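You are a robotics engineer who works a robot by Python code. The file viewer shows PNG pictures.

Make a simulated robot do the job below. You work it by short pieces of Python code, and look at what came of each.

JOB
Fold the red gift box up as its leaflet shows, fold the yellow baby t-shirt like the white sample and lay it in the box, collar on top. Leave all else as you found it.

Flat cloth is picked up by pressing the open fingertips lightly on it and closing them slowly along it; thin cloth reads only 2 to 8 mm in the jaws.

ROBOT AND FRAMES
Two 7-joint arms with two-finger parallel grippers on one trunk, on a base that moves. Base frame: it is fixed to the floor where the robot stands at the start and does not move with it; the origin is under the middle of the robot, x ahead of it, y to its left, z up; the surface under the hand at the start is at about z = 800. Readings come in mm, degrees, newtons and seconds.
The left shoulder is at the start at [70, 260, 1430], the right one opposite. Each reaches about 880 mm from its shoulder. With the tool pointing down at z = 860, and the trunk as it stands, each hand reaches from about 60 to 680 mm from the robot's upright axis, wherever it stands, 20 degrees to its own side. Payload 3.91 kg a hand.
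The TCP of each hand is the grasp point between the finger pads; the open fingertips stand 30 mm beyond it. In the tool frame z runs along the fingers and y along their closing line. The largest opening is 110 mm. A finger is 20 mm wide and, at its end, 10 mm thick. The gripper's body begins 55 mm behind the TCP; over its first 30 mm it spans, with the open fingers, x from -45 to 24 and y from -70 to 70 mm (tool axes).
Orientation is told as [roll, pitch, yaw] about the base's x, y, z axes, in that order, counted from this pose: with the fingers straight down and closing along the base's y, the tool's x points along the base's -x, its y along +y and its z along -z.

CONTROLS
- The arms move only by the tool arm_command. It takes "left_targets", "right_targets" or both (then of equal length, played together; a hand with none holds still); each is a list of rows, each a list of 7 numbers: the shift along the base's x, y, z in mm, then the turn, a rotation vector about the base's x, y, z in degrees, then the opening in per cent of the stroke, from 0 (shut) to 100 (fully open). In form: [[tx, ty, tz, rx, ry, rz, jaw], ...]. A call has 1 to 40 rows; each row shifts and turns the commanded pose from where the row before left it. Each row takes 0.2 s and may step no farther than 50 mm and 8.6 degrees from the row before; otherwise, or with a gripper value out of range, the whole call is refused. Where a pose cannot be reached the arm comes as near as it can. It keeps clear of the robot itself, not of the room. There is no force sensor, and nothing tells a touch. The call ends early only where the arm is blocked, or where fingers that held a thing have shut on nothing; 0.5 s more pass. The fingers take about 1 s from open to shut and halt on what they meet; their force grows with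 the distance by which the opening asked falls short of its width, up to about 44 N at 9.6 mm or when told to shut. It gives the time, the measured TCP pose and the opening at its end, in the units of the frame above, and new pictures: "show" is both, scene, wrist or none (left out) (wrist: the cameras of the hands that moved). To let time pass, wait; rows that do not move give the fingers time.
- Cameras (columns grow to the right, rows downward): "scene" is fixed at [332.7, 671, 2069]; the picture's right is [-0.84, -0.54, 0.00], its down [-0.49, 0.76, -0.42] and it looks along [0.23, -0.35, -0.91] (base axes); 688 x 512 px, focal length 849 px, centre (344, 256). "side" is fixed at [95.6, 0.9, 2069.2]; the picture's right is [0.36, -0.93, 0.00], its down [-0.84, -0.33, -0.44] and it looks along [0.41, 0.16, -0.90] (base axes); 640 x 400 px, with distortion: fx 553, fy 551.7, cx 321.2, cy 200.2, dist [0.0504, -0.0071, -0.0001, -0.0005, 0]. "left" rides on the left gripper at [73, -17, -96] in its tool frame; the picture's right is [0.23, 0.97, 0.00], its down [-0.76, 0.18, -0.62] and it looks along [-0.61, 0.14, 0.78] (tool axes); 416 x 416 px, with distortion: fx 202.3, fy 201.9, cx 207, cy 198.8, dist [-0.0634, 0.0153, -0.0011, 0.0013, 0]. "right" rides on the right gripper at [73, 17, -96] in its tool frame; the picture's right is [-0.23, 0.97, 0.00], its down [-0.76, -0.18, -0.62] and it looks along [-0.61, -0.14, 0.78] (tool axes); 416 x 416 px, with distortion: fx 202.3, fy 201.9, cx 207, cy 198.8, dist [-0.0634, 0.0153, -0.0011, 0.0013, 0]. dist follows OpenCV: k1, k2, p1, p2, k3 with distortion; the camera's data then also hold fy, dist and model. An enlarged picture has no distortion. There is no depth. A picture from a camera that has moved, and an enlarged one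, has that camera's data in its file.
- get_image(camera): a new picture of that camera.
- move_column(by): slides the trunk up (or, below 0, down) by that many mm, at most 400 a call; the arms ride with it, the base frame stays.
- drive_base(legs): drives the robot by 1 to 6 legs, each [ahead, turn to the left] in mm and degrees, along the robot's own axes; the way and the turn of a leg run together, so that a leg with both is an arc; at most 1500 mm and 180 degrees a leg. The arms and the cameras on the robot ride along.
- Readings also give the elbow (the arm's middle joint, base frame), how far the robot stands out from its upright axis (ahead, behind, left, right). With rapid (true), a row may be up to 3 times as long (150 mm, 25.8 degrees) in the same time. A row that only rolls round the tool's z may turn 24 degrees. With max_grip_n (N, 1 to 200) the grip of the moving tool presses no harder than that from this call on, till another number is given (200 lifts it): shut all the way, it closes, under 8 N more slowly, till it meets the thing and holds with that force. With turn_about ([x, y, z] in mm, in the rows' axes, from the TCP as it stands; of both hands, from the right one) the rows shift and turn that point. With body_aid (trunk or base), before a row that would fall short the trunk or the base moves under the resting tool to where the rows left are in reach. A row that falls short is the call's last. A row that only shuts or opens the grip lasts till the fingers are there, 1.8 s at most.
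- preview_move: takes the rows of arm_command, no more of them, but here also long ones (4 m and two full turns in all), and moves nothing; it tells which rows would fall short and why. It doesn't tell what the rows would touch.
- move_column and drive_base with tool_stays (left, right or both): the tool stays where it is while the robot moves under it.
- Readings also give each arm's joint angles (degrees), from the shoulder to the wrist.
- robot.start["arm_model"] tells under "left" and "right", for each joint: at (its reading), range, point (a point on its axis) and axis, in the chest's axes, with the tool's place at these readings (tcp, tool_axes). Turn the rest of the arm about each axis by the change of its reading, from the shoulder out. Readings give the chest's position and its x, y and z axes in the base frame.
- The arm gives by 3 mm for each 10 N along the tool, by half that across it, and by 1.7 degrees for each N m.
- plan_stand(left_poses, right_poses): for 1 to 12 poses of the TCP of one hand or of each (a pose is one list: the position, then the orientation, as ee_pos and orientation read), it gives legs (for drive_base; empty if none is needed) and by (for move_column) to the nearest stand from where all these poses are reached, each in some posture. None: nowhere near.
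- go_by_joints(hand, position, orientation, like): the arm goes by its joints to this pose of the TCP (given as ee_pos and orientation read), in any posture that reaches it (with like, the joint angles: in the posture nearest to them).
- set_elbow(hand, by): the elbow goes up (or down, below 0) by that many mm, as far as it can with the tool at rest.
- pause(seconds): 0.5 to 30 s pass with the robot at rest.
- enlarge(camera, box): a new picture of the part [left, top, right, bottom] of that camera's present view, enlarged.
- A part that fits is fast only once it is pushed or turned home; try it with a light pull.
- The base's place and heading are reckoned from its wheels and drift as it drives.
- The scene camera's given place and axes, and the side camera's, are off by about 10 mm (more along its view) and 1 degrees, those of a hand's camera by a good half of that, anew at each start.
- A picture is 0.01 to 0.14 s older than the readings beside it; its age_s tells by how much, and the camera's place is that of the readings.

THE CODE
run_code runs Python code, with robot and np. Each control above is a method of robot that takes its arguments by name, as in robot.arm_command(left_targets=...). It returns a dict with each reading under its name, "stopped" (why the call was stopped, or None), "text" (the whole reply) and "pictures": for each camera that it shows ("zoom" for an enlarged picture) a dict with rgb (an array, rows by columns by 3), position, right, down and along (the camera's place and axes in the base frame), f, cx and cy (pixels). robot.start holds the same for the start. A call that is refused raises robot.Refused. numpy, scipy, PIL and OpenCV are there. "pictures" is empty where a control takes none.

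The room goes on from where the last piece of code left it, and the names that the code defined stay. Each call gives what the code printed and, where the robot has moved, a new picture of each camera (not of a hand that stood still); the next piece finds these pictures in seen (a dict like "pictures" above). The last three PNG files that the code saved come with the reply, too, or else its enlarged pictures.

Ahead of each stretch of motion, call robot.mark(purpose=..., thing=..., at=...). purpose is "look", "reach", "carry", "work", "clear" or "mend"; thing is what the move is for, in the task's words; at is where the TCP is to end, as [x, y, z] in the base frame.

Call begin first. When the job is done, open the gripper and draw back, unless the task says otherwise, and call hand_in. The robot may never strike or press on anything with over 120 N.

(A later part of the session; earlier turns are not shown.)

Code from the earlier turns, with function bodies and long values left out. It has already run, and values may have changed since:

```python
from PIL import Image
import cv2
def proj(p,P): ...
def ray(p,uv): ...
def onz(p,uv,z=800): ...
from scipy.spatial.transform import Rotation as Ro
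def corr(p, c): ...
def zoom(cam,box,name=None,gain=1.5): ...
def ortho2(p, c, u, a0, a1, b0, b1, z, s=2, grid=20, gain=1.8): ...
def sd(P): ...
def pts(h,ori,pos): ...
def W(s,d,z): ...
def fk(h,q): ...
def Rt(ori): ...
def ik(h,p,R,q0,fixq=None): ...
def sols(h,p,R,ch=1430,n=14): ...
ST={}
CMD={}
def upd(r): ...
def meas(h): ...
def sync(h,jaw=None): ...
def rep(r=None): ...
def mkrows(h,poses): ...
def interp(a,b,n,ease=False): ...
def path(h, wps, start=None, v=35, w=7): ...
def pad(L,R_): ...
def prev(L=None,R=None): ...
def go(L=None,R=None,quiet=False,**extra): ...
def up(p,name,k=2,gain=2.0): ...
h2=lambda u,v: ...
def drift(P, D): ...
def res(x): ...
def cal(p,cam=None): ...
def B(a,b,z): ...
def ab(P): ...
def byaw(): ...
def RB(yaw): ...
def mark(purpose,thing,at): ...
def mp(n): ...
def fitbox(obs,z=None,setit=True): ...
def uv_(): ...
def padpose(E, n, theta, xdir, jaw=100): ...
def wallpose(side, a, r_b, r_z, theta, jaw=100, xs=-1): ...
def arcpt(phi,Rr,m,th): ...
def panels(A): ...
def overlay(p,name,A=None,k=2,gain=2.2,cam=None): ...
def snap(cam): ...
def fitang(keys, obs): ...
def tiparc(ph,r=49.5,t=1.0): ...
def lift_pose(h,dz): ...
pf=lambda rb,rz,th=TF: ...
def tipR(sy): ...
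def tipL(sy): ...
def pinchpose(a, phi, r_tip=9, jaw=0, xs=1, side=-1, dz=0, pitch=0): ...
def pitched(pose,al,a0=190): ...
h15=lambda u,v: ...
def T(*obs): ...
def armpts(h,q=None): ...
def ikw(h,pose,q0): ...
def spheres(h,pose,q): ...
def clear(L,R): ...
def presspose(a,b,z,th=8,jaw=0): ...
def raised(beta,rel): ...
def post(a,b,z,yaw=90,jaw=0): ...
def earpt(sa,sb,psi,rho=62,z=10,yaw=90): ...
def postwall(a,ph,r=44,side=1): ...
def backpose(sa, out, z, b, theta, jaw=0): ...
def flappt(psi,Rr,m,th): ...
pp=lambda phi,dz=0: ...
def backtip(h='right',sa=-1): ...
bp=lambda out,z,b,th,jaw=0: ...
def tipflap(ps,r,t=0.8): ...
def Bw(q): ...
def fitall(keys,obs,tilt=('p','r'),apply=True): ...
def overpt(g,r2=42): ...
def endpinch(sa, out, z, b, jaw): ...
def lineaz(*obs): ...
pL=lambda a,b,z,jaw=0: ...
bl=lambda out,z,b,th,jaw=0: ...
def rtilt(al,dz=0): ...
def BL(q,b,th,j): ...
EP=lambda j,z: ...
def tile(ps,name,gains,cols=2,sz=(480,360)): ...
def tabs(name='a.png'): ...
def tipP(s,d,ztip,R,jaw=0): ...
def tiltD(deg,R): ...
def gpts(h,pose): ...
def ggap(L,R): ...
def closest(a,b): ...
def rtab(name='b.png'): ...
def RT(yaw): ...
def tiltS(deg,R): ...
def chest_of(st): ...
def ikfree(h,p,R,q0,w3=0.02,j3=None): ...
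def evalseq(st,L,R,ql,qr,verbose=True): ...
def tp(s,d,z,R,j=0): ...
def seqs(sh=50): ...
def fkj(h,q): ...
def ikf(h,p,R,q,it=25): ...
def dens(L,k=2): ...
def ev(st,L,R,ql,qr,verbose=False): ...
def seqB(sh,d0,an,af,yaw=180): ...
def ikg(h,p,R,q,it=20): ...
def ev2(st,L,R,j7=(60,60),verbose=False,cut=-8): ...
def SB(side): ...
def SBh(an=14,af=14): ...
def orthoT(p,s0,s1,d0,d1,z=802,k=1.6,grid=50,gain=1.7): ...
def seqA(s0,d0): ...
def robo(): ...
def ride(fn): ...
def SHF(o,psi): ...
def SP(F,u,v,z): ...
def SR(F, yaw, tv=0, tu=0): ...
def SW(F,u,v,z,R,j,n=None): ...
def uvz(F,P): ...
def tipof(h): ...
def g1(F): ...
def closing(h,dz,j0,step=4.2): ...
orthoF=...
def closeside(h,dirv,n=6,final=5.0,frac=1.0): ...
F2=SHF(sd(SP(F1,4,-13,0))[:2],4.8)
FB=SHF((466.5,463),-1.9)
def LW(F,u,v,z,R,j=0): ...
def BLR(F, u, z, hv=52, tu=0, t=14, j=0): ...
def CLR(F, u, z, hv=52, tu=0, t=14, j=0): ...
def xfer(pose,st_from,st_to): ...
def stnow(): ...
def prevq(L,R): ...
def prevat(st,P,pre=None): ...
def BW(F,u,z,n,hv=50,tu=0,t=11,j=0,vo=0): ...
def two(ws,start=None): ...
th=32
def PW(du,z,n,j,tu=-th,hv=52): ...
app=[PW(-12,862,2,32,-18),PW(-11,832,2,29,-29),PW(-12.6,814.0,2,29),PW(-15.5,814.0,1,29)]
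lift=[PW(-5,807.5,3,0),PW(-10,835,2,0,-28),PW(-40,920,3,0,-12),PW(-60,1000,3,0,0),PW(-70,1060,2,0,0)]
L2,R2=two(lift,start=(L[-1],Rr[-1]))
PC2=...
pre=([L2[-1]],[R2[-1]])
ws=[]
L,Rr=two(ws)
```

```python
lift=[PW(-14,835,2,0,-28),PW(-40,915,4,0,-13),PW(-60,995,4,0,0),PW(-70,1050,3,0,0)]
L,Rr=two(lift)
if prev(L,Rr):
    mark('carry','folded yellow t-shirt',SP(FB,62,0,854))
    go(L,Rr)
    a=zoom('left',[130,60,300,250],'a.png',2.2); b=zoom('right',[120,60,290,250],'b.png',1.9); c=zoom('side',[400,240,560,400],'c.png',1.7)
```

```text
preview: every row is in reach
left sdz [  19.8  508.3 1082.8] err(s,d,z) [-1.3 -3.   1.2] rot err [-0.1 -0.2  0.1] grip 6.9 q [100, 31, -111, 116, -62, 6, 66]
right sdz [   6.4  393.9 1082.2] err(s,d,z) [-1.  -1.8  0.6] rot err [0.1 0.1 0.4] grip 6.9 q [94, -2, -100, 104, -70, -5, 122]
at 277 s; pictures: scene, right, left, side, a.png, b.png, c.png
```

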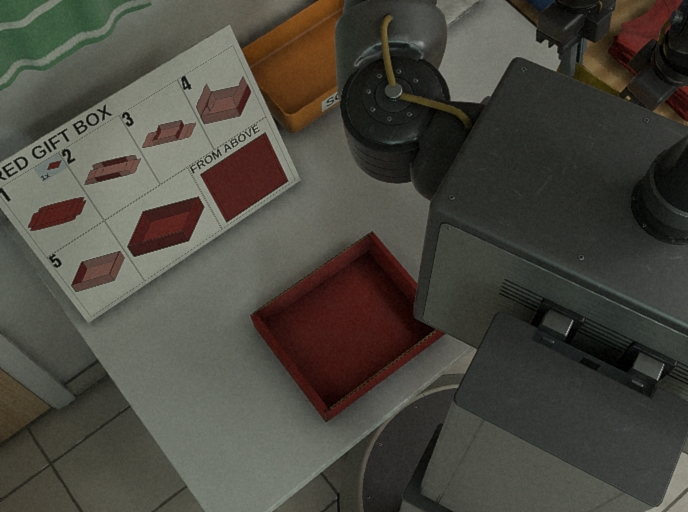

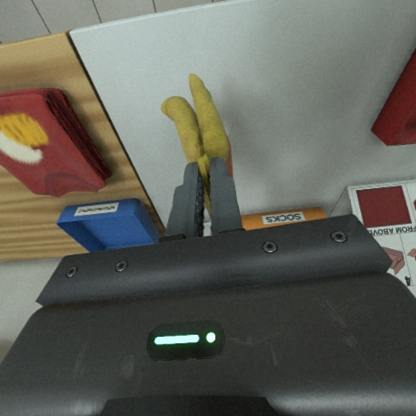

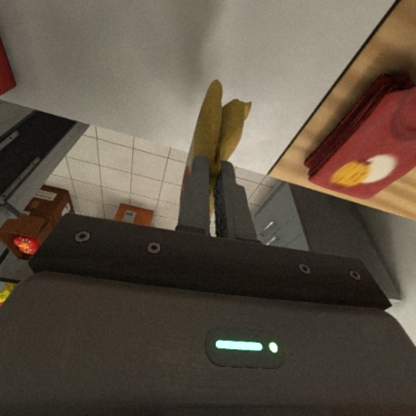

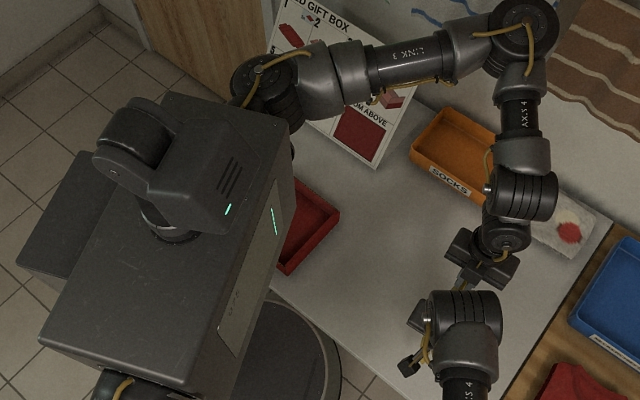

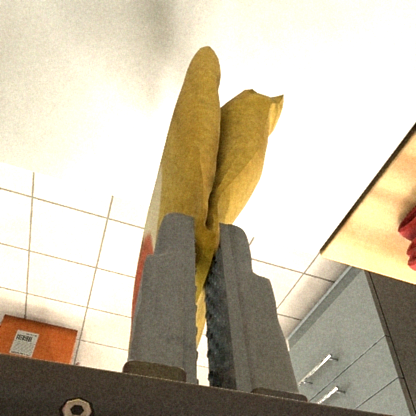

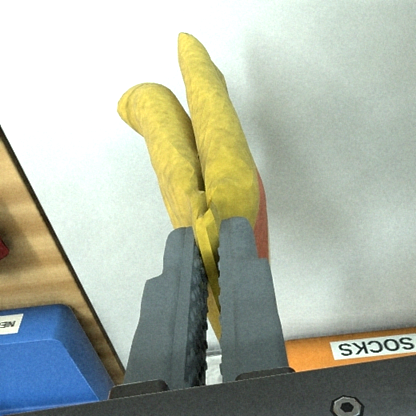

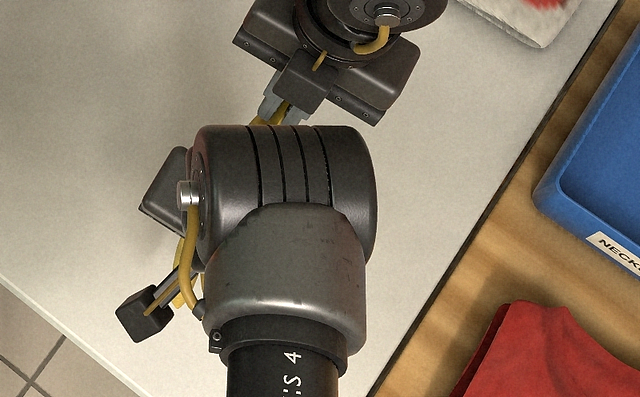

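```python
def onv(p,F,uv,v):
    o,dd=ray(cal(p),np.array(uv,float)); return uvz(F,o+dd*((v-(o-F['o'])@F['v'])/(dd@F['v'])))
print('tips',uvz(F2,tipof('left')),uvz(F2,tipof('right')))
for nm,uv in [('collar end',(206,47)),('H inner',(250,90)),('H tip',(283,96)),('H mid out',(266,160)),('gap',(219,110))]: print('L',nm,onv(a,F2,uv,66))
for nm,uv in [('collar end',(183,33)),('H inner',(160,85)),('H tip',(119,104)),('H mid out',(148,150)),('gap',(190,130))]: print('R',nm,onv(b,F2,uv,-68))
def sideview(p,F,v,u0,u1,z0,z1,k=2.5,gain=2):
    U,Z=np.meshgrid(np.arange(u1,u0,-1/k),np.arange(z1,z0,-1/k)); P=F['o']+U.reshape(-1,1)*F['u']+v*F['v']+Z.reshape(-1,1)*np.array([0,0,1.])
    uv=proj(cal(p),P).astype(np.float32).reshape(U.shape+(2,)); im=np.clip(cv2.remap(p['rgb'],uv[...,0],uv[...,1],cv2.INTER_CUBIC)*float(gain),0,255).astype(np.uint8)
    for u in range(int(np.ceil(u0/25)*25),int(u1),25): x=int((u1-u)*k); cv2.line(im,(x,0),(x,8),(0,90,255),1); cv2.putText(im,str(u),(x+2,18),cv2.FONT_HERSHEY_SIMPLEX,0.35,(0,90,255),1)
    for z in range(int(np.ceil(z0/25)*25),int(z1),25): y=int((z1-z)*k); cv2.line(im,(0,y),(8,y),(0,90,255),1); cv2.putText(im,str(z),(10,y+4),cv2.FONT_HERSHEY_SIMPLEX,0.35,(0,90,255),1)
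    return im
Image.fromarray(np.hstack([sideview(a,F2,66,-150,0,850,1080),sideview(b,F2,-68,-150,0,850,1080,gain=1.7)])).save('a.png')
```

```text
tips [ -68.1   50.  1051.2] [ -71.7  -52.9 1050.6]
L collar end [-64.   66.  911.6]
L H inner [-86.7  66.  952.2]
L H tip [-104.    66.   948.8]
L H mid out [ -90.1   66.  1014.2]
L gap [-71.2  66.  981.8]
R collar end [-78.8 -68.  867.4]
R H inner [-90.3 -68.  938.3]
R H tip [-111.   -68.   949.6]
R H mid out [ -92.6  -68.  1001.8]
R gap [-74.8 -68.  992.7]
at 277 s; pictures: a.png
```

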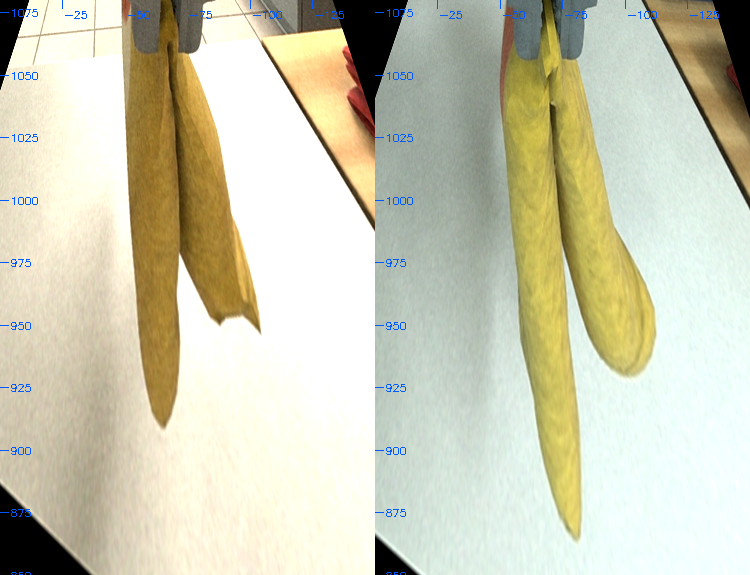

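```python
pl=snap('left'); q=cal(pl)
for nm,uv in [('orange box',(133,222)),('brown box',(55,228)),('brown box2',(20,250)),('cabinet',(270,215))]: print(nm,sd(onz(q,np.array(uv),0)),sd(onz(q,np.array(uv),300)))
print(ST['stands out'],sd(ST['left_elbow']),sd(ST['right_elbow']))
PC2=[CLR(FB,-30,1060,t=11),CLR(FB,-72,1030,tu=-14,t=11),CLR(FB,-76,968,tu=-18,t=11),CLR(FB,-35,930,tu=-25,t=11),CLR(FB,15,885,tu=-24,t=11),CLR(FB,52,842,tu=-16,t=11),CLR(FB,68,820,tu=-10,t=11),CLR(FB,66,900,tu=-8,t=11)]
for st in [(140,180,62,1367),(170,180,60,1367),(200,180,60,1367),(170,160,58,1367),(200,165,56,1367),(185,175,64,1367)]:
    print(st,round(ev2(st,*zip(*PC2),cut=-99)),prevat(st,PC2)[:200])
```

```text
orange box [  295.1 -1331.4     0. ] [ 231.5 -835.8  300. ]
brown box [ 1193.2 -1836.6     0. ] [  898.9 -1211.2   300. ]
brown box2 [ 1914.1 -2789.5     0. ] [ 1434.5 -1919.2   300. ]
cabinet [-957.7 -706.7    0. ] [-699.3 -371.7  300. ]
[520.0, 280.0, 500.0, 320.0] [ 167.5  731.3 1416. ] [-117.8  147.3 1386. ]
(140, 180, 62, 1367) 13 every row is in reach
(170, 180, 60, 1367) 11 every row is in reach
(200, 180, 60, 1367) 8 every row is in reach
(170, 160, 58, 1367) 11 every row is in reach
(200, 165, 56, 1367) 9 every row is in reach
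(185, 175, 64, 1367) 6 every row is in reach
at 277 s; pictures: scene, side
```

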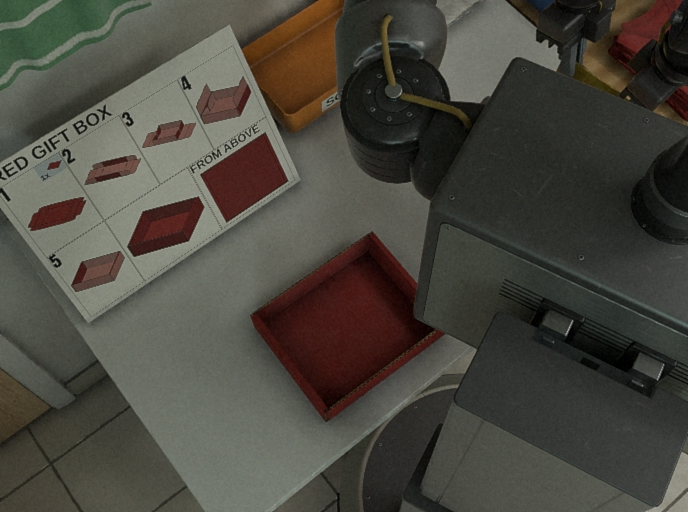

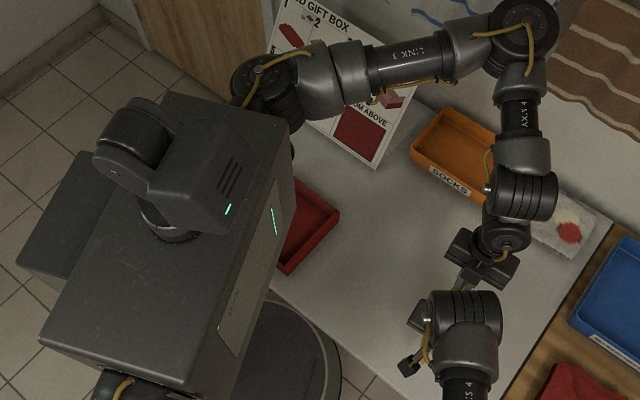

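```python
SC_=(185,162,57)
s_,d_,hd=robo(); th_=np.degrees(np.arctan2(s_-SC_[0],d_-SC_[1])); ln=np.hypot(SC_[0]-s_,SC_[1]-d_); print(th_-hd,-ln,SC_[2]-th_)
r=ride(lambda: robot.drive_base(legs=[[0,float(th_-hd)],[-float(ln),0],[0,float(SC_[2]-th_)]])); print(stnow()); rep()
```

```text
151.9832273452373 -195.5547237987362 -27.336052782699454
(np.float64(181.3), np.float64(162.5), np.float64(57.15282543746217), 1367.1)
left sdz [ 659.8  268.3 1082.5] err(s,d,z) [0. 0. 0.] rot err [0. 0. 0.] grip 6.6 q [100, 31, -111, 116, -62, 6, 66]
right sdz [ 573.5  344.3 1082.4] err(s,d,z) [0. 0. 0.] rot err [0. 0. 0.] grip 6.3 q [94, -2, -100, 104, -70, -5, 123]
at 287 s; pictures: scene, right, left, side
```

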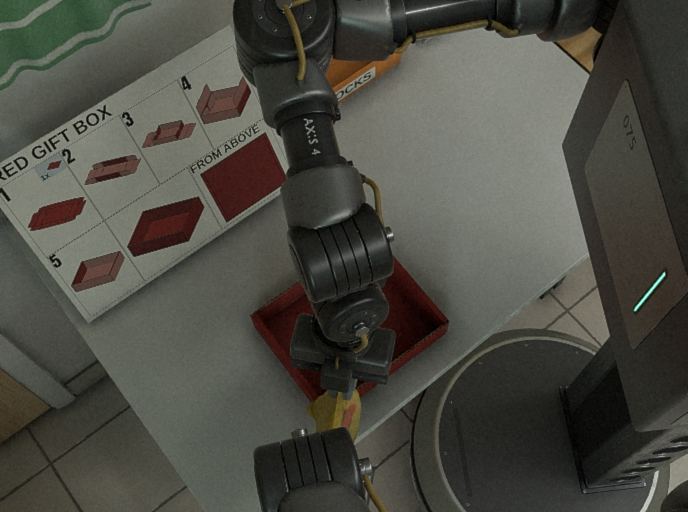

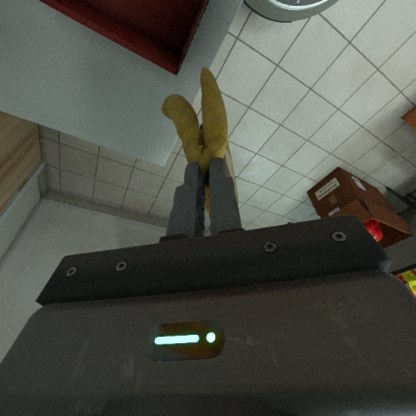

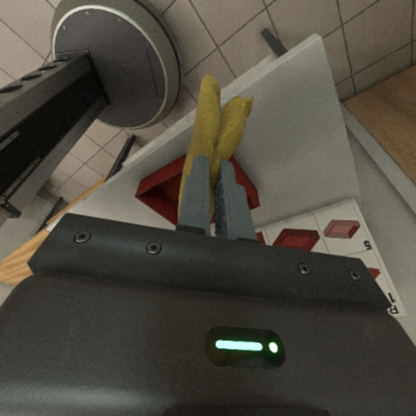

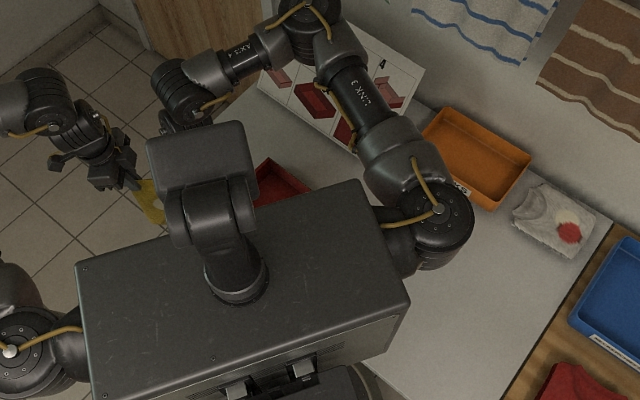

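```python
tl,tr=tipof('left'),tipof('right'); mid=sd((tl+tr)/2); psi0=4.8+stnow()[2]+67.647
Fn=SHF(mid[:2],psi0); print(uvz(Fn,tl),uvz(Fn,tr))
ul,vl_=uvz(Fn,tl)[:2]
def HW(F,u,z,n,tu=0,j=0,vo=0,du=ul,hv=vl_):
    return SW(F,u+du,hv+vo,z,SR(F,180,-11,tu),j,n),SW(F,u-du,-hv+vo,z,SR(F,0,11,tu),j,n)
FC=SHF((466.5,463),178.1)
print(np.degrees(Ro.from_matrix(HW(Fn,0,1050,1)[0][1]@CMD['left'][1].T).magnitude()))
tgt=sd(SP(FC,45,0,0)); ws=[]
N=10
for i in range(1,N+1):
    t=i/N; t=0.5*t+0.5*(3*t*t-2*t**3); F=SHF(mid[:2]+(tgt[:2]-mid[:2])*t,psi0+(178.1-psi0)*t); ws.append(HW(F,0,1052+6*np.sin(np.pi*t),1,tu=8*t))
L,Rr=two(ws); print(ggap(L,Rr)); c1=clear(L,Rr)
if prev(L,Rr) and c1>15:
    mark('carry','folded yellow t-shirt',SP(FC,-68,0,852))
    go(L,Rr)
    pl=snap('left'); pr=snap('right'); sc=zoom('scene',[240,200,480,430],'a.png',1.8)
    Image.fromarray(np.hstack([orthoF(p,FC,-150,150,-125,125,z=860,k=1.8,gain=2.2) for p in (pl,pr)])).save('b.png')
```

```text
[   1.7   51.3 1050.9] [  -1.8  -51.3 1050.8]
0.17778918559520665
[37, 37, 37, 37, 37, 37, 37, 37, 37, 37]
gap [46, 46, 46, 46, 46, 46, 46, 46, 46, 46] end q [ 104   -8 -111  118  -52   -5  155] [  93   30 -100  121  -76   10   60]
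preview: every row is in reach
left sdz [ 425.8  404.8 1083.3] err(s,d,z) [-0.3  0.6 -0. ] rot err [ 0.2  0.1 -0.3] grip 6.6 q [96, -6, -101, 117, -65, -6, 153]
right sdz [ 425.9  519.2 1083.4] err(s,d,z) [0.2 0.1 0.1] rot err [-0.4  0.  -0.1] grip 6.0 q [96, 30, -105, 121, -72, 11, 61]
at 292 s; pictures: scene, right, left, side, a.png, b.png
```

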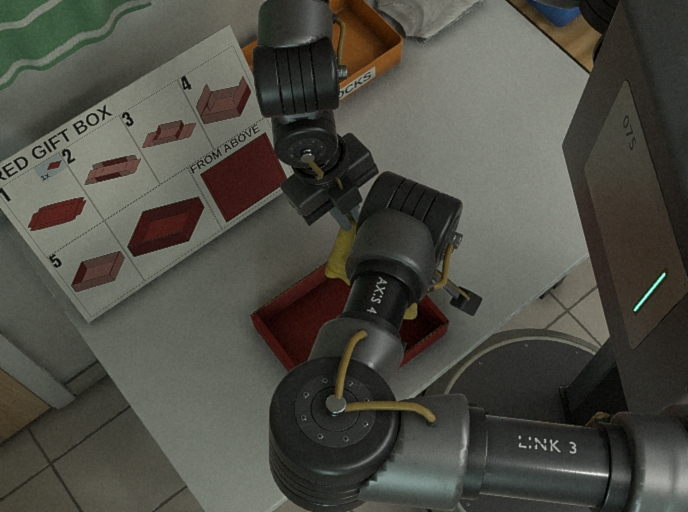

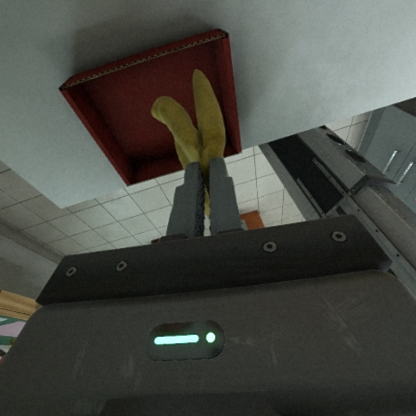

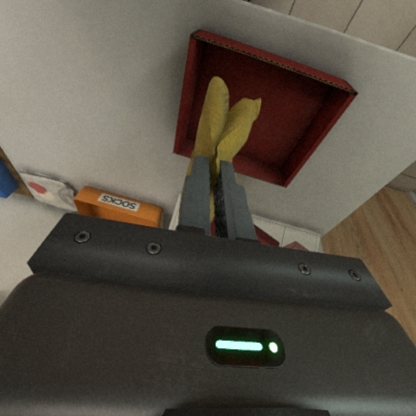

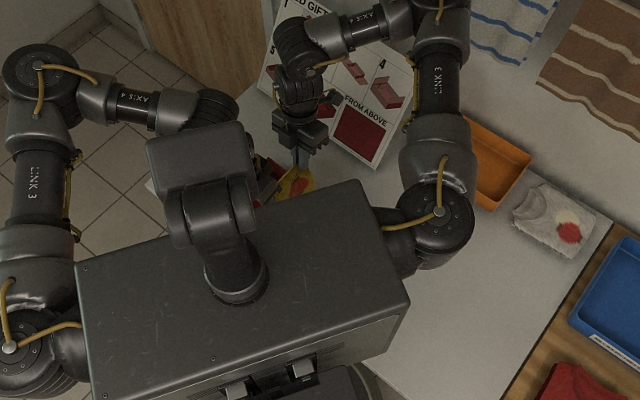

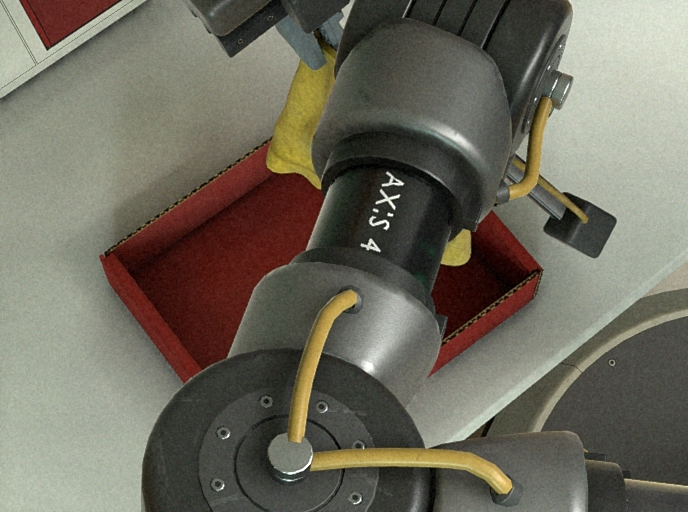

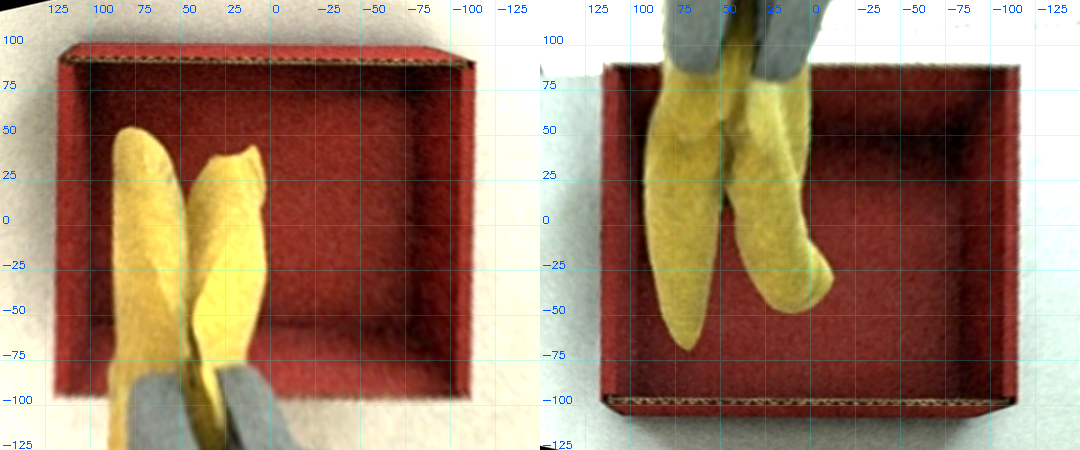

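```python
FC=SHF(sd(SP(FC,2,-4,0))[:2],178.1)
def sv(name='a.png',u0=-125,u1=125,z0=795,z1=1070,k=2.2):
    pl=snap('left'); pr=snap('right')
    a=zoom('left',[60,0,360,250]); b=zoom('right',[50,0,350,250])
    Image.fromarray(np.hstack([sideview(a,FC,70,u0,u1,z0,z1,k,2.2),sideview(b,FC,-66,u0,u1,z0,z1,k,2.2)])).save(name)
    print(uvz(FC,tipof('left')),uvz(FC,tipof('right')))
sv()
a=zoom('left',[170,60,290,200],'b.png',2.2); b=zoom('right',[130,50,250,200],'c.png',2.2)
```

```text
[  45.    54.8 1052. ] [  41.4  -47.5 1052.1]
at 292 s; pictures: a.png, b.png, c.png
```

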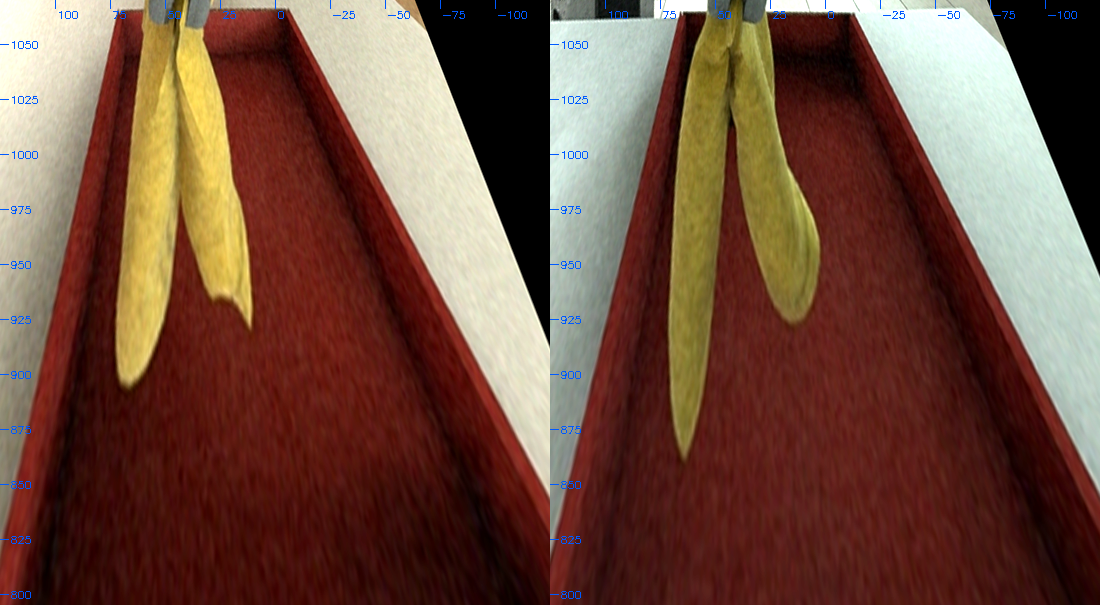

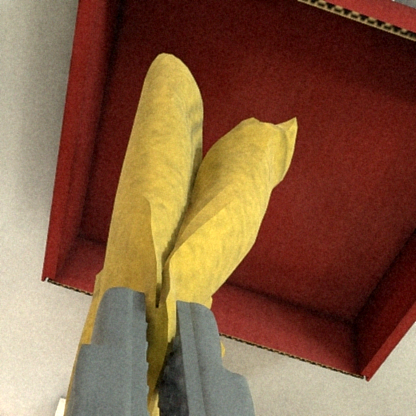

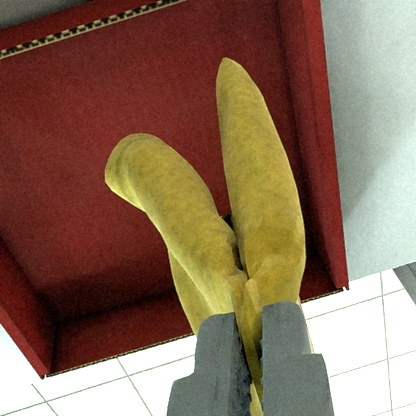

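```python
ws=[HW(FC,58,1015,3,tu=10),HW(FC,58,975,3,tu=20),HW(FC,55,950,2,tu=27)]
L,Rr=two(ws); c1=clear(L,Rr)
if prev(L,Rr) and c1>15:
    go(L,Rr); sv(z1=980,k=2.2)
    a=zoom('left',[90,20,330,220],'b.png',2.4); b=zoom('right',[90,20,330,220],'c.png',2.4)
```

```text
gap [46, 46, 46, 46, 46, 46, 46, 46] end q [  74    4 -101  102  -56   -4  127] [  80   20 -105   94  -84   16   45]
preview: every row is in reach
left sdz [423.8 408.  978.7] err(s,d,z) [-0.2 -0.1  0.5] rot err [-0.1 -0.1 -0.1] grip 6.6 q [77, 3, -106, 103, -51, -3, 128]
right sdz [423.5 523.4 978.2] err(s,d,z) [-0.   0.4  0. ] rot err [-0.   0.1 -0.3] grip 4.5 q [87, 17, -118, 96, -71, 22, 49]
[ 56.9  51.4 950.6] [ 53.3 -51.5 950.1]
at 296 s; pictures: scene, right, left, side, a.png, b.png, c.png
```

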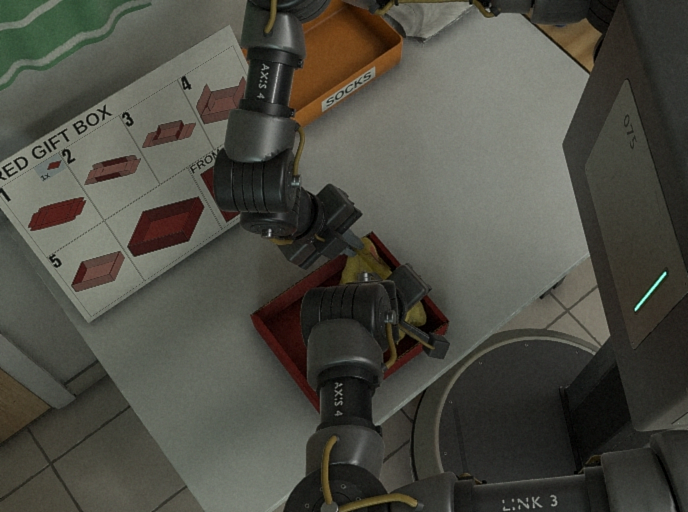

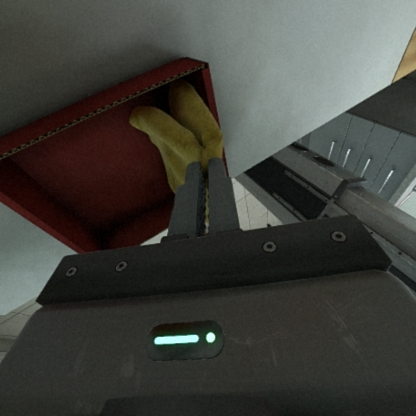

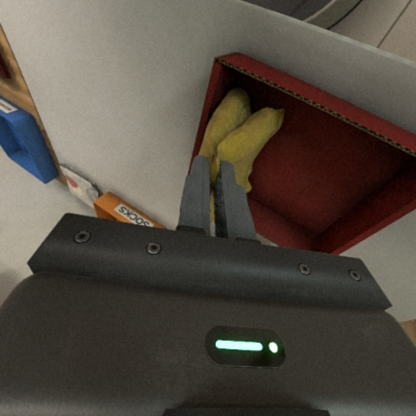

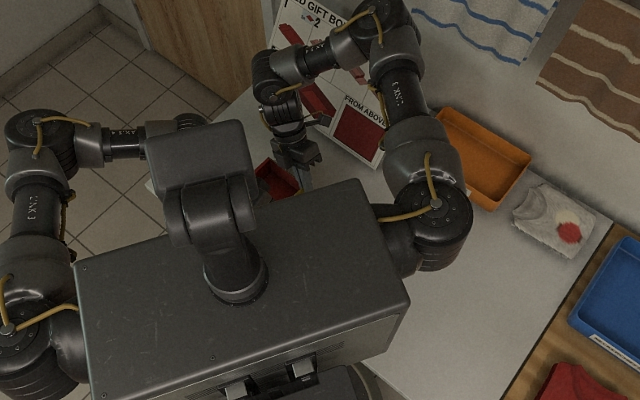

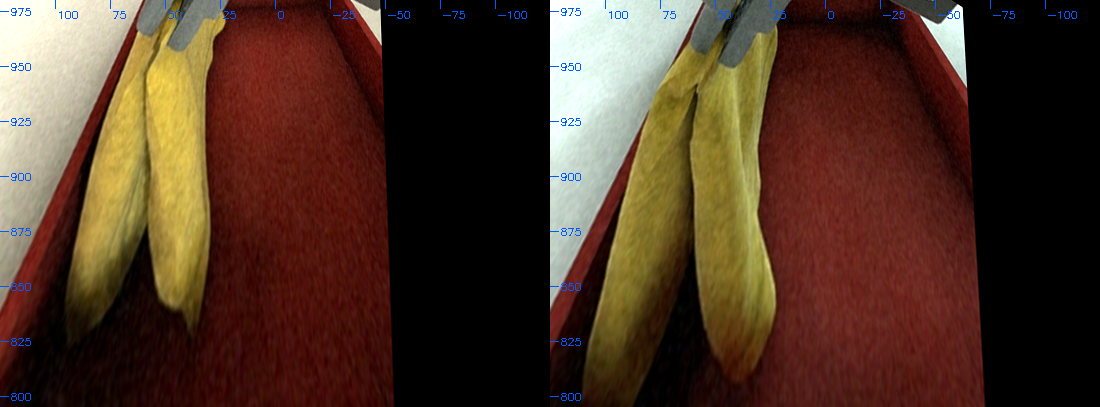

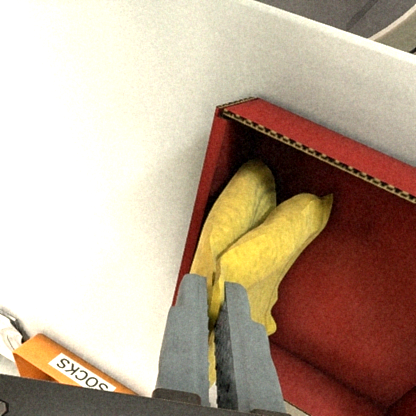

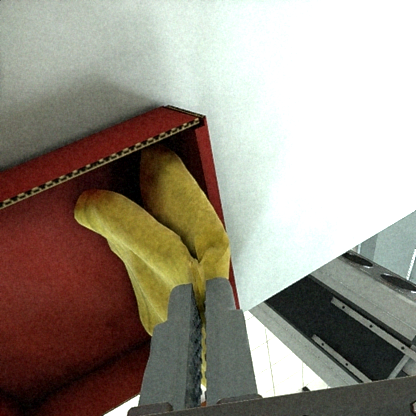

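```python
ws=[HW(FC,48,935,2,tu=27),HW(FC,20,918,2,tu=27),HW(FC,-15,893,2,tu=25),HW(FC,-45,863,2,tu=20),HW(FC,-66,836,2,tu=14),HW(FC,-70,823,2,tu=10)]
L,Rr=two(ws); c1=clear(L,Rr)
def boxgap(h,pose):
    G=gpts(h,pose)-FC['o']; U=G@FC['u']; V=G@FC['v']; Z=G[:,2]
    du=np.maximum(0,np.maximum(108-abs(U),abs(U)-117)); dv=np.maximum(0,abs(V)-96); dz=np.maximum(0,Z-862); e=np.sqrt(du**2+dv**2+dz**2)
    dv=np.maximum(0,np.maximum(92-abs(V),abs(V)-96)); du=np.maximum(0,abs(U)-117); s_=np.sqrt(du**2+dv**2+dz**2)
    return int(min(e.min(),s_.min()))
print([boxgap('left',q) for q in L],[boxgap('right',q) for q in Rr])
if prev(L,Rr) and c1>15:
    mark('carry','folded yellow t-shirt into the box',L[-1][0])
    go(L,Rr)
    a=zoom('left',[0,60,300,300],'b.png',2.6); b=zoom('right',[120,60,416,300],'c.png',2.6); sc=zoom('scene',[240,200,480,430],'a.png',2)
```

```text
gap [46, 46, 46, 46, 46, 46, 46, 46, 46, 46, 46, 46] end q [  65    5 -106   80  -54  -14  102] [  73    7 -118   63  -59   12   30]
[80, 73, 65, 58, 48, 39, 32, 29, 23, 14, 12, 10] [80, 73, 65, 58, 48, 39, 32, 29, 23, 10, 8, 6]
preview: every row is in reach
left sdz [539.5 411.7 855. ] err(s,d,z) [-0.5 -0.2  0.9] rot err [-0.1 -0.2 -0.2] grip 6.6 q [72, 2, -118, 82, -45, -9, 110]
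right sdz [539.  527.8 855.2] err(s,d,z) [-0.6  1.   1.1] rot err [ 0.1  0.3 -0. ] grip 4.5 q [75, 7, -122, 65, -56, 15, 32]
at 299 s; pictures: scene, right, left, side, b.png, c.png, a.png
```

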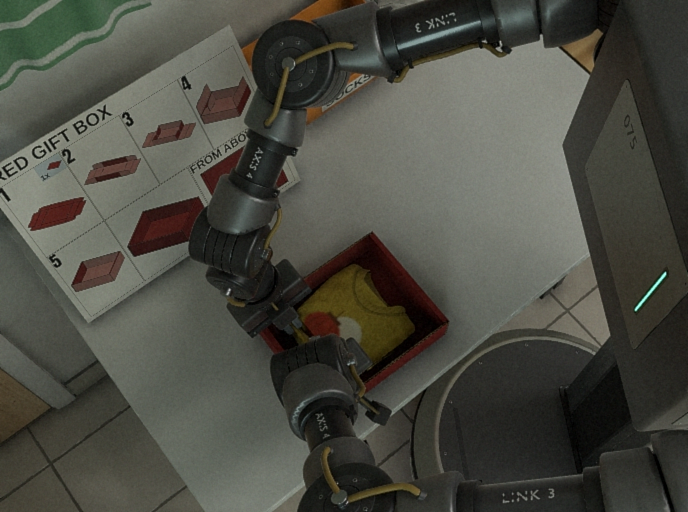

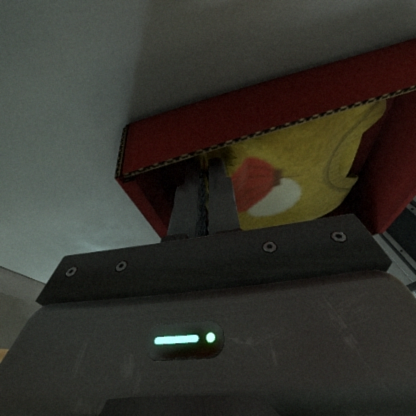

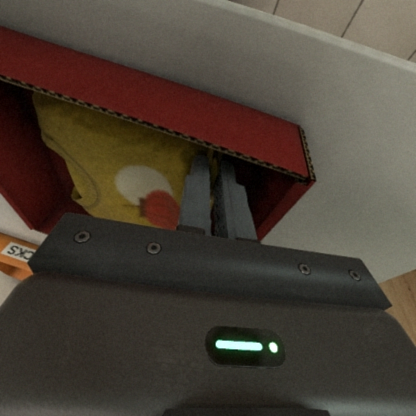

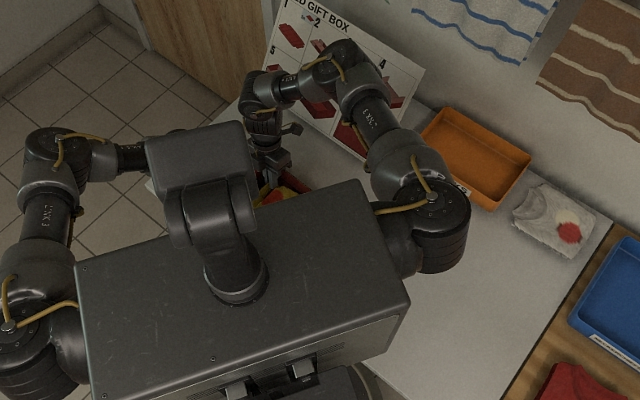

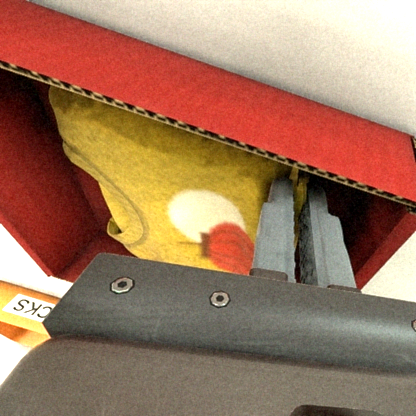

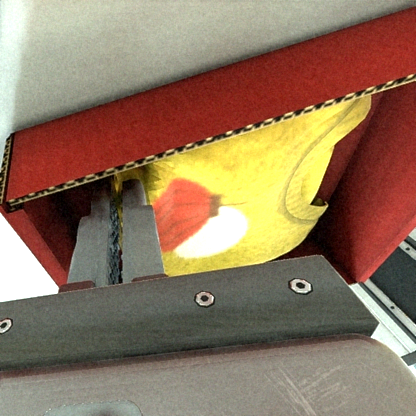

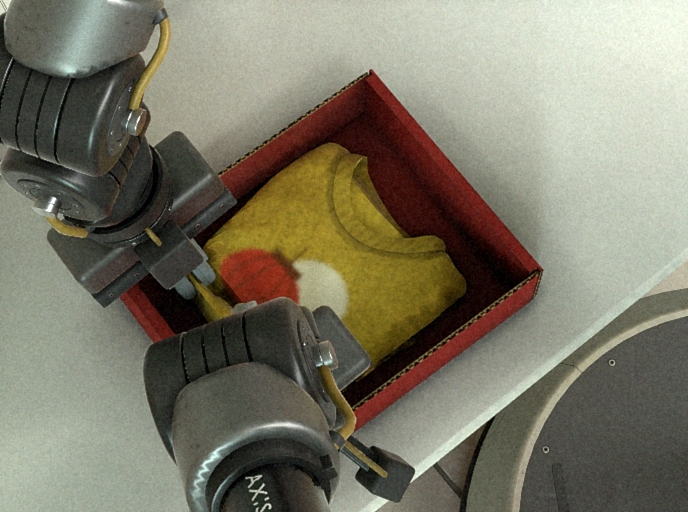

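```python
a=zoom('left',[0,60,300,300]); b=zoom('right',[120,60,416,300])
Image.fromarray(np.vstack([np.hstack([orthoF(p,FC,-130,130,-110,110,z=z_,k=1.6,gain=2.4) for p in (sc,a,b)]) for z_ in (815,830)])).save('a.png')
```

```text
at 299 s; pictures: a.png
```

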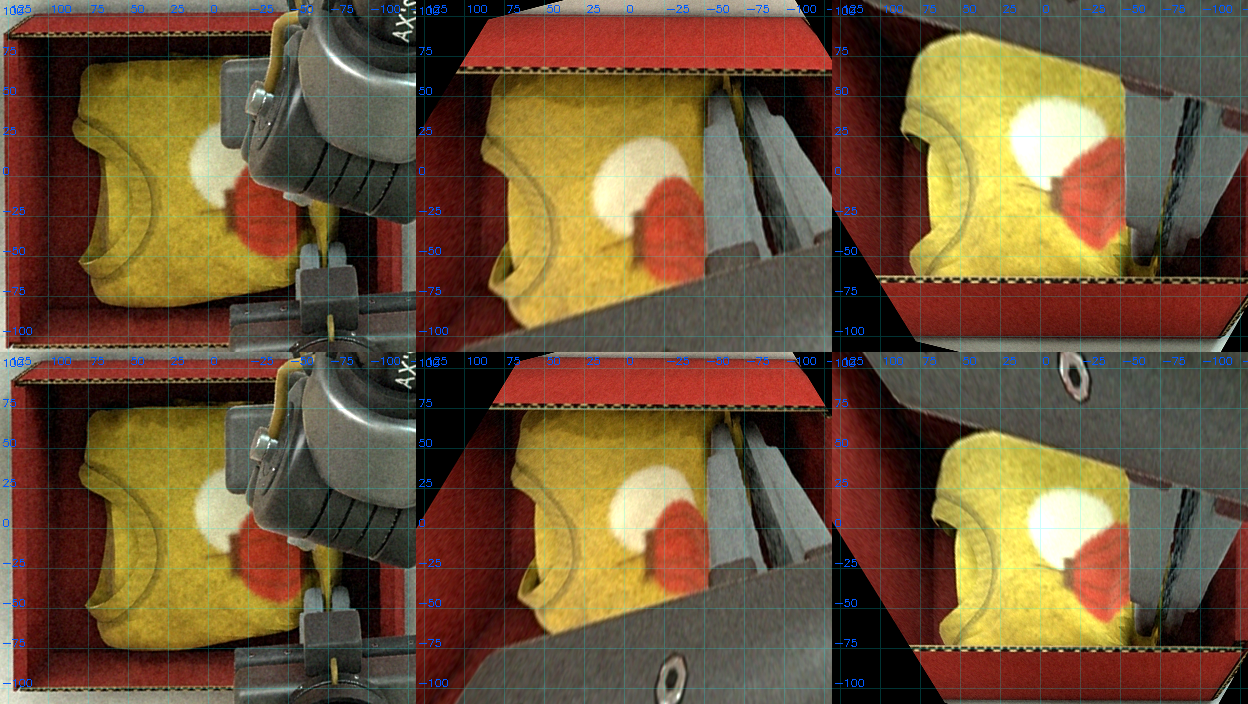

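```python
ws=[HW(FC,-64,821,1,tu=10),HW(FC,-64.5,821,1,tu=9,j=18),HW(FC,-68,823,1,tu=6,j=22),HW(FC,-74,832,2,tu=3,j=22),HW(FC,-76,855,2,tu=0,j=22),HW(FC,-70,885,1,tu=0,j=26),HW(FC,-30,975,4,tu=0,j=70,hv=80)]
L,Rr=two(ws); c1=clear(L,Rr)
print([boxgap('left',q) for q in L],[boxgap('right',q) for q in Rr])
if prev(L,Rr) and c1>15 and min(boxgap('right',q) for q in Rr)>2:
    mark('clear','folded yellow t-shirt',L[-1][0])
    go(L,Rr)
    a=zoom('left',[80,0,360,240],'b.png',2.4); b=zoom('right',[50,0,330,240],'c.png',2.4); sc=zoom('scene',[240,200,480,430],'a.png',2)
```

```text
gap [46, 46, 46, 46, 46, 46, 46, 46, 61, 75, 89, 104] end q [  94   -3 -118  115  -55  -17  145] [  96   25 -122  105  -52    5   47]
[15, 6, 3, 1, 0, 9, 10, 25, 47, 68, 89, 111] [12, 2, 0, 0, 0, 7, 7, 23, 46, 68, 89, 111]
preview: every row is in reach
at 299 s; pictures: scene, side
```

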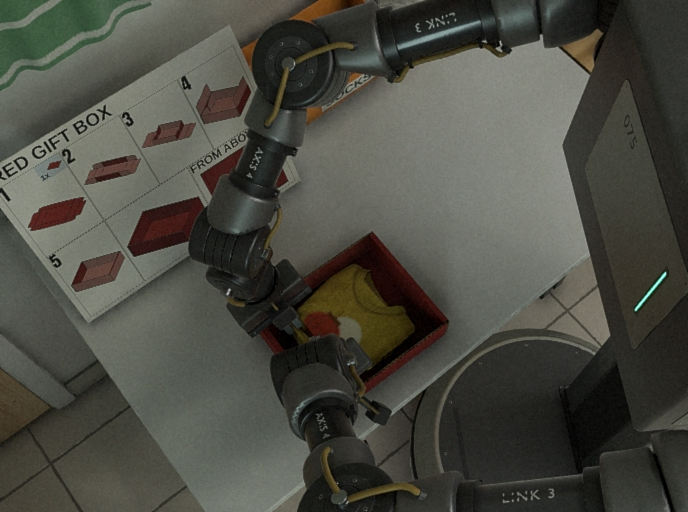

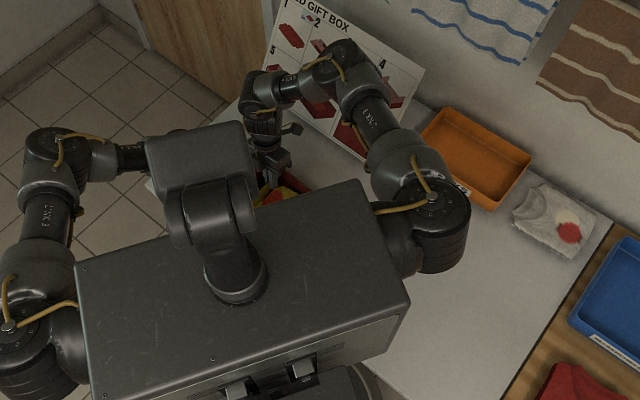

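```python
ws=[HW(FC,-60,821,2,tu=9),HW(FC,-60.5,821,1,tu=7,j=18),HW(FC,-63,823,1,tu=5,j=21),HW(FC,-69,834,2,tu=2,j=21),HW(FC,-75,856,2,tu=0,j=21),HW(FC,-70,885,1,tu=0,j=26),HW(FC,-30,975,4,tu=0,j=70,hv=80)]
L,Rr=two(ws); c1=clear(L,Rr)
print([boxgap('left',q) for q in L],[boxgap('right',q) for q in Rr])
if prev(L,Rr) and c1>15 and min(boxgap('right',q) for q in Rr)>2:
    mark('clear','folded yellow t-shirt',L[-1][0])
    go(L,Rr)
    a=zoom('left',[80,0,360,240],'b.png',2.4); b=zoom('right',[50,0,330,240],'c.png',2.4); sc=zoom('scene',[240,200,480,430],'a.png',2)
```

```text
gap [46, 46, 46, 46, 46, 46, 46, 46, 46, 61, 75, 89, 104] end q [  94   -3 -118  115  -55  -17  145] [  96   25 -122  105  -52    5   47]
[15, 18, 11, 9, 8, 6, 12, 12, 25, 47, 68, 89, 111] [12, 17, 8, 6, 4, 2, 11, 8, 23, 46, 68, 89, 111]
preview: every row is in reach
at 299 s; pictures: scene, side
```

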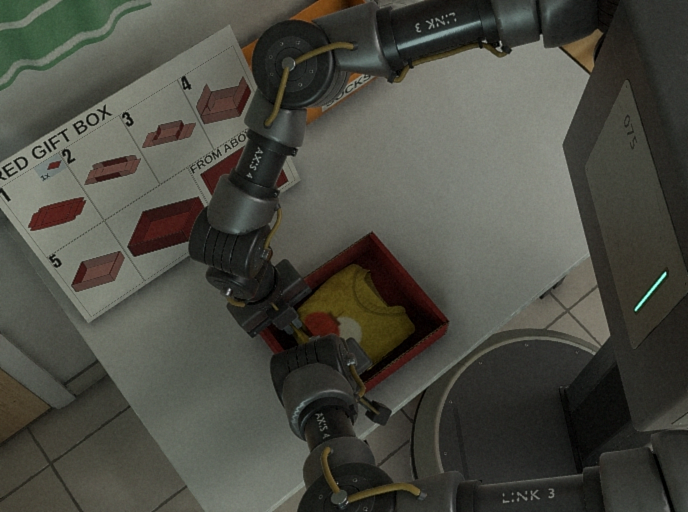

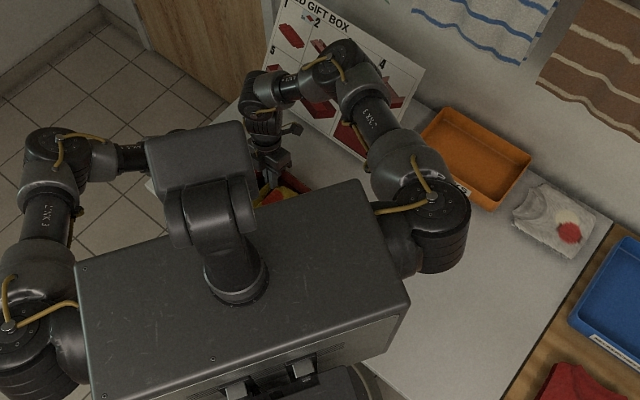

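```python
mark('clear','folded yellow t-shirt',L[-1][0])
go(L,Rr)
a=zoom('left',[80,0,360,240],'b.png',2.4); b=zoom('right',[50,0,330,240],'c.png',2.4); sc=zoom('scene',[240,200,480,430],'a.png',2)
```

```text
left sdz [ 496.2  381.7 1006.8] err(s,d,z) [ 0.7 -0.1  0.2] rot err [ 0.1 -0.1 -0.1] grip 77.1 q [89, -1, -111, 114, -65, -18, 143]
right sdz [ 493.1  554.8 1006.2] err(s,d,z) [-0.2  0.7 -0.4] rot err [ 0.1 -0.  -0.1] grip 77.4 q [93, 27, -116, 105, -57, 4, 46]
at 302 s; pictures: scene, right, left, side, b.png, c.png, a.png
```

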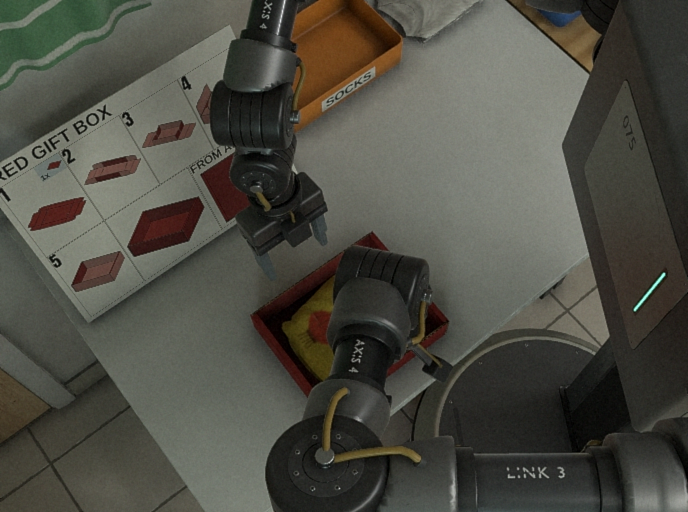

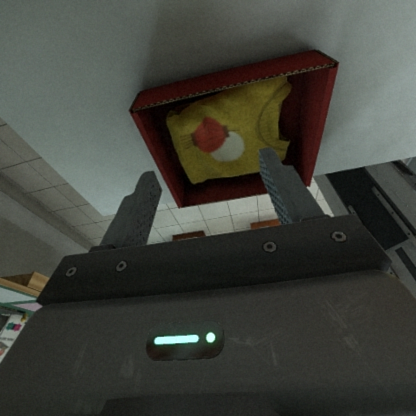

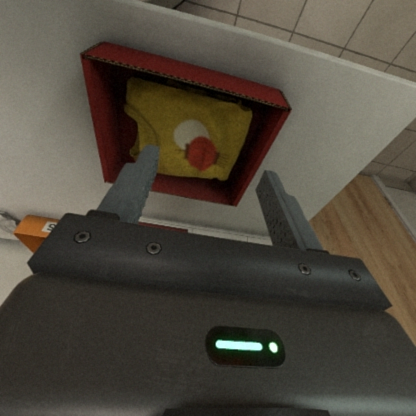

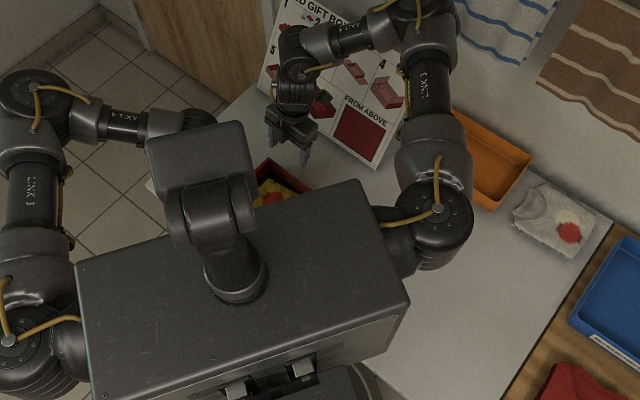

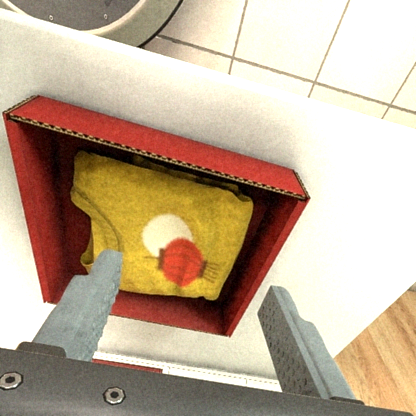

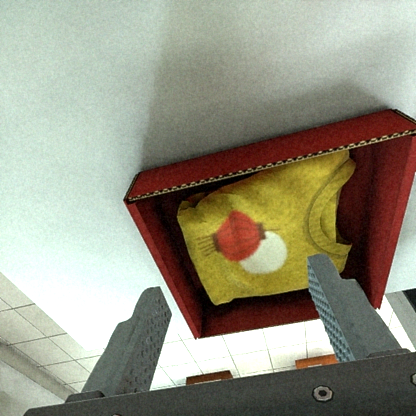

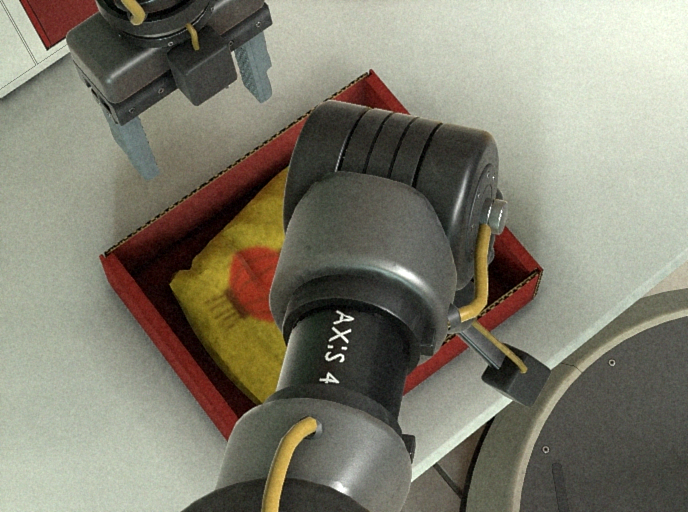

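```python
a=zoom('left',[75,35,300,215]); b=zoom('right',[120,35,345,215])
up(a,'b.png',2,3); up(b,'c.png',2,3)
Image.fromarray(np.vstack([np.hstack([orthoF(p,FC,-130,130,-110,110,z=z_,k=2,gain=2.8) for p in (a,b)]) for z_ in (822,836)])).save('a.png')
```

```text
at 302 s; pictures: b.png, c.png, a.png
```

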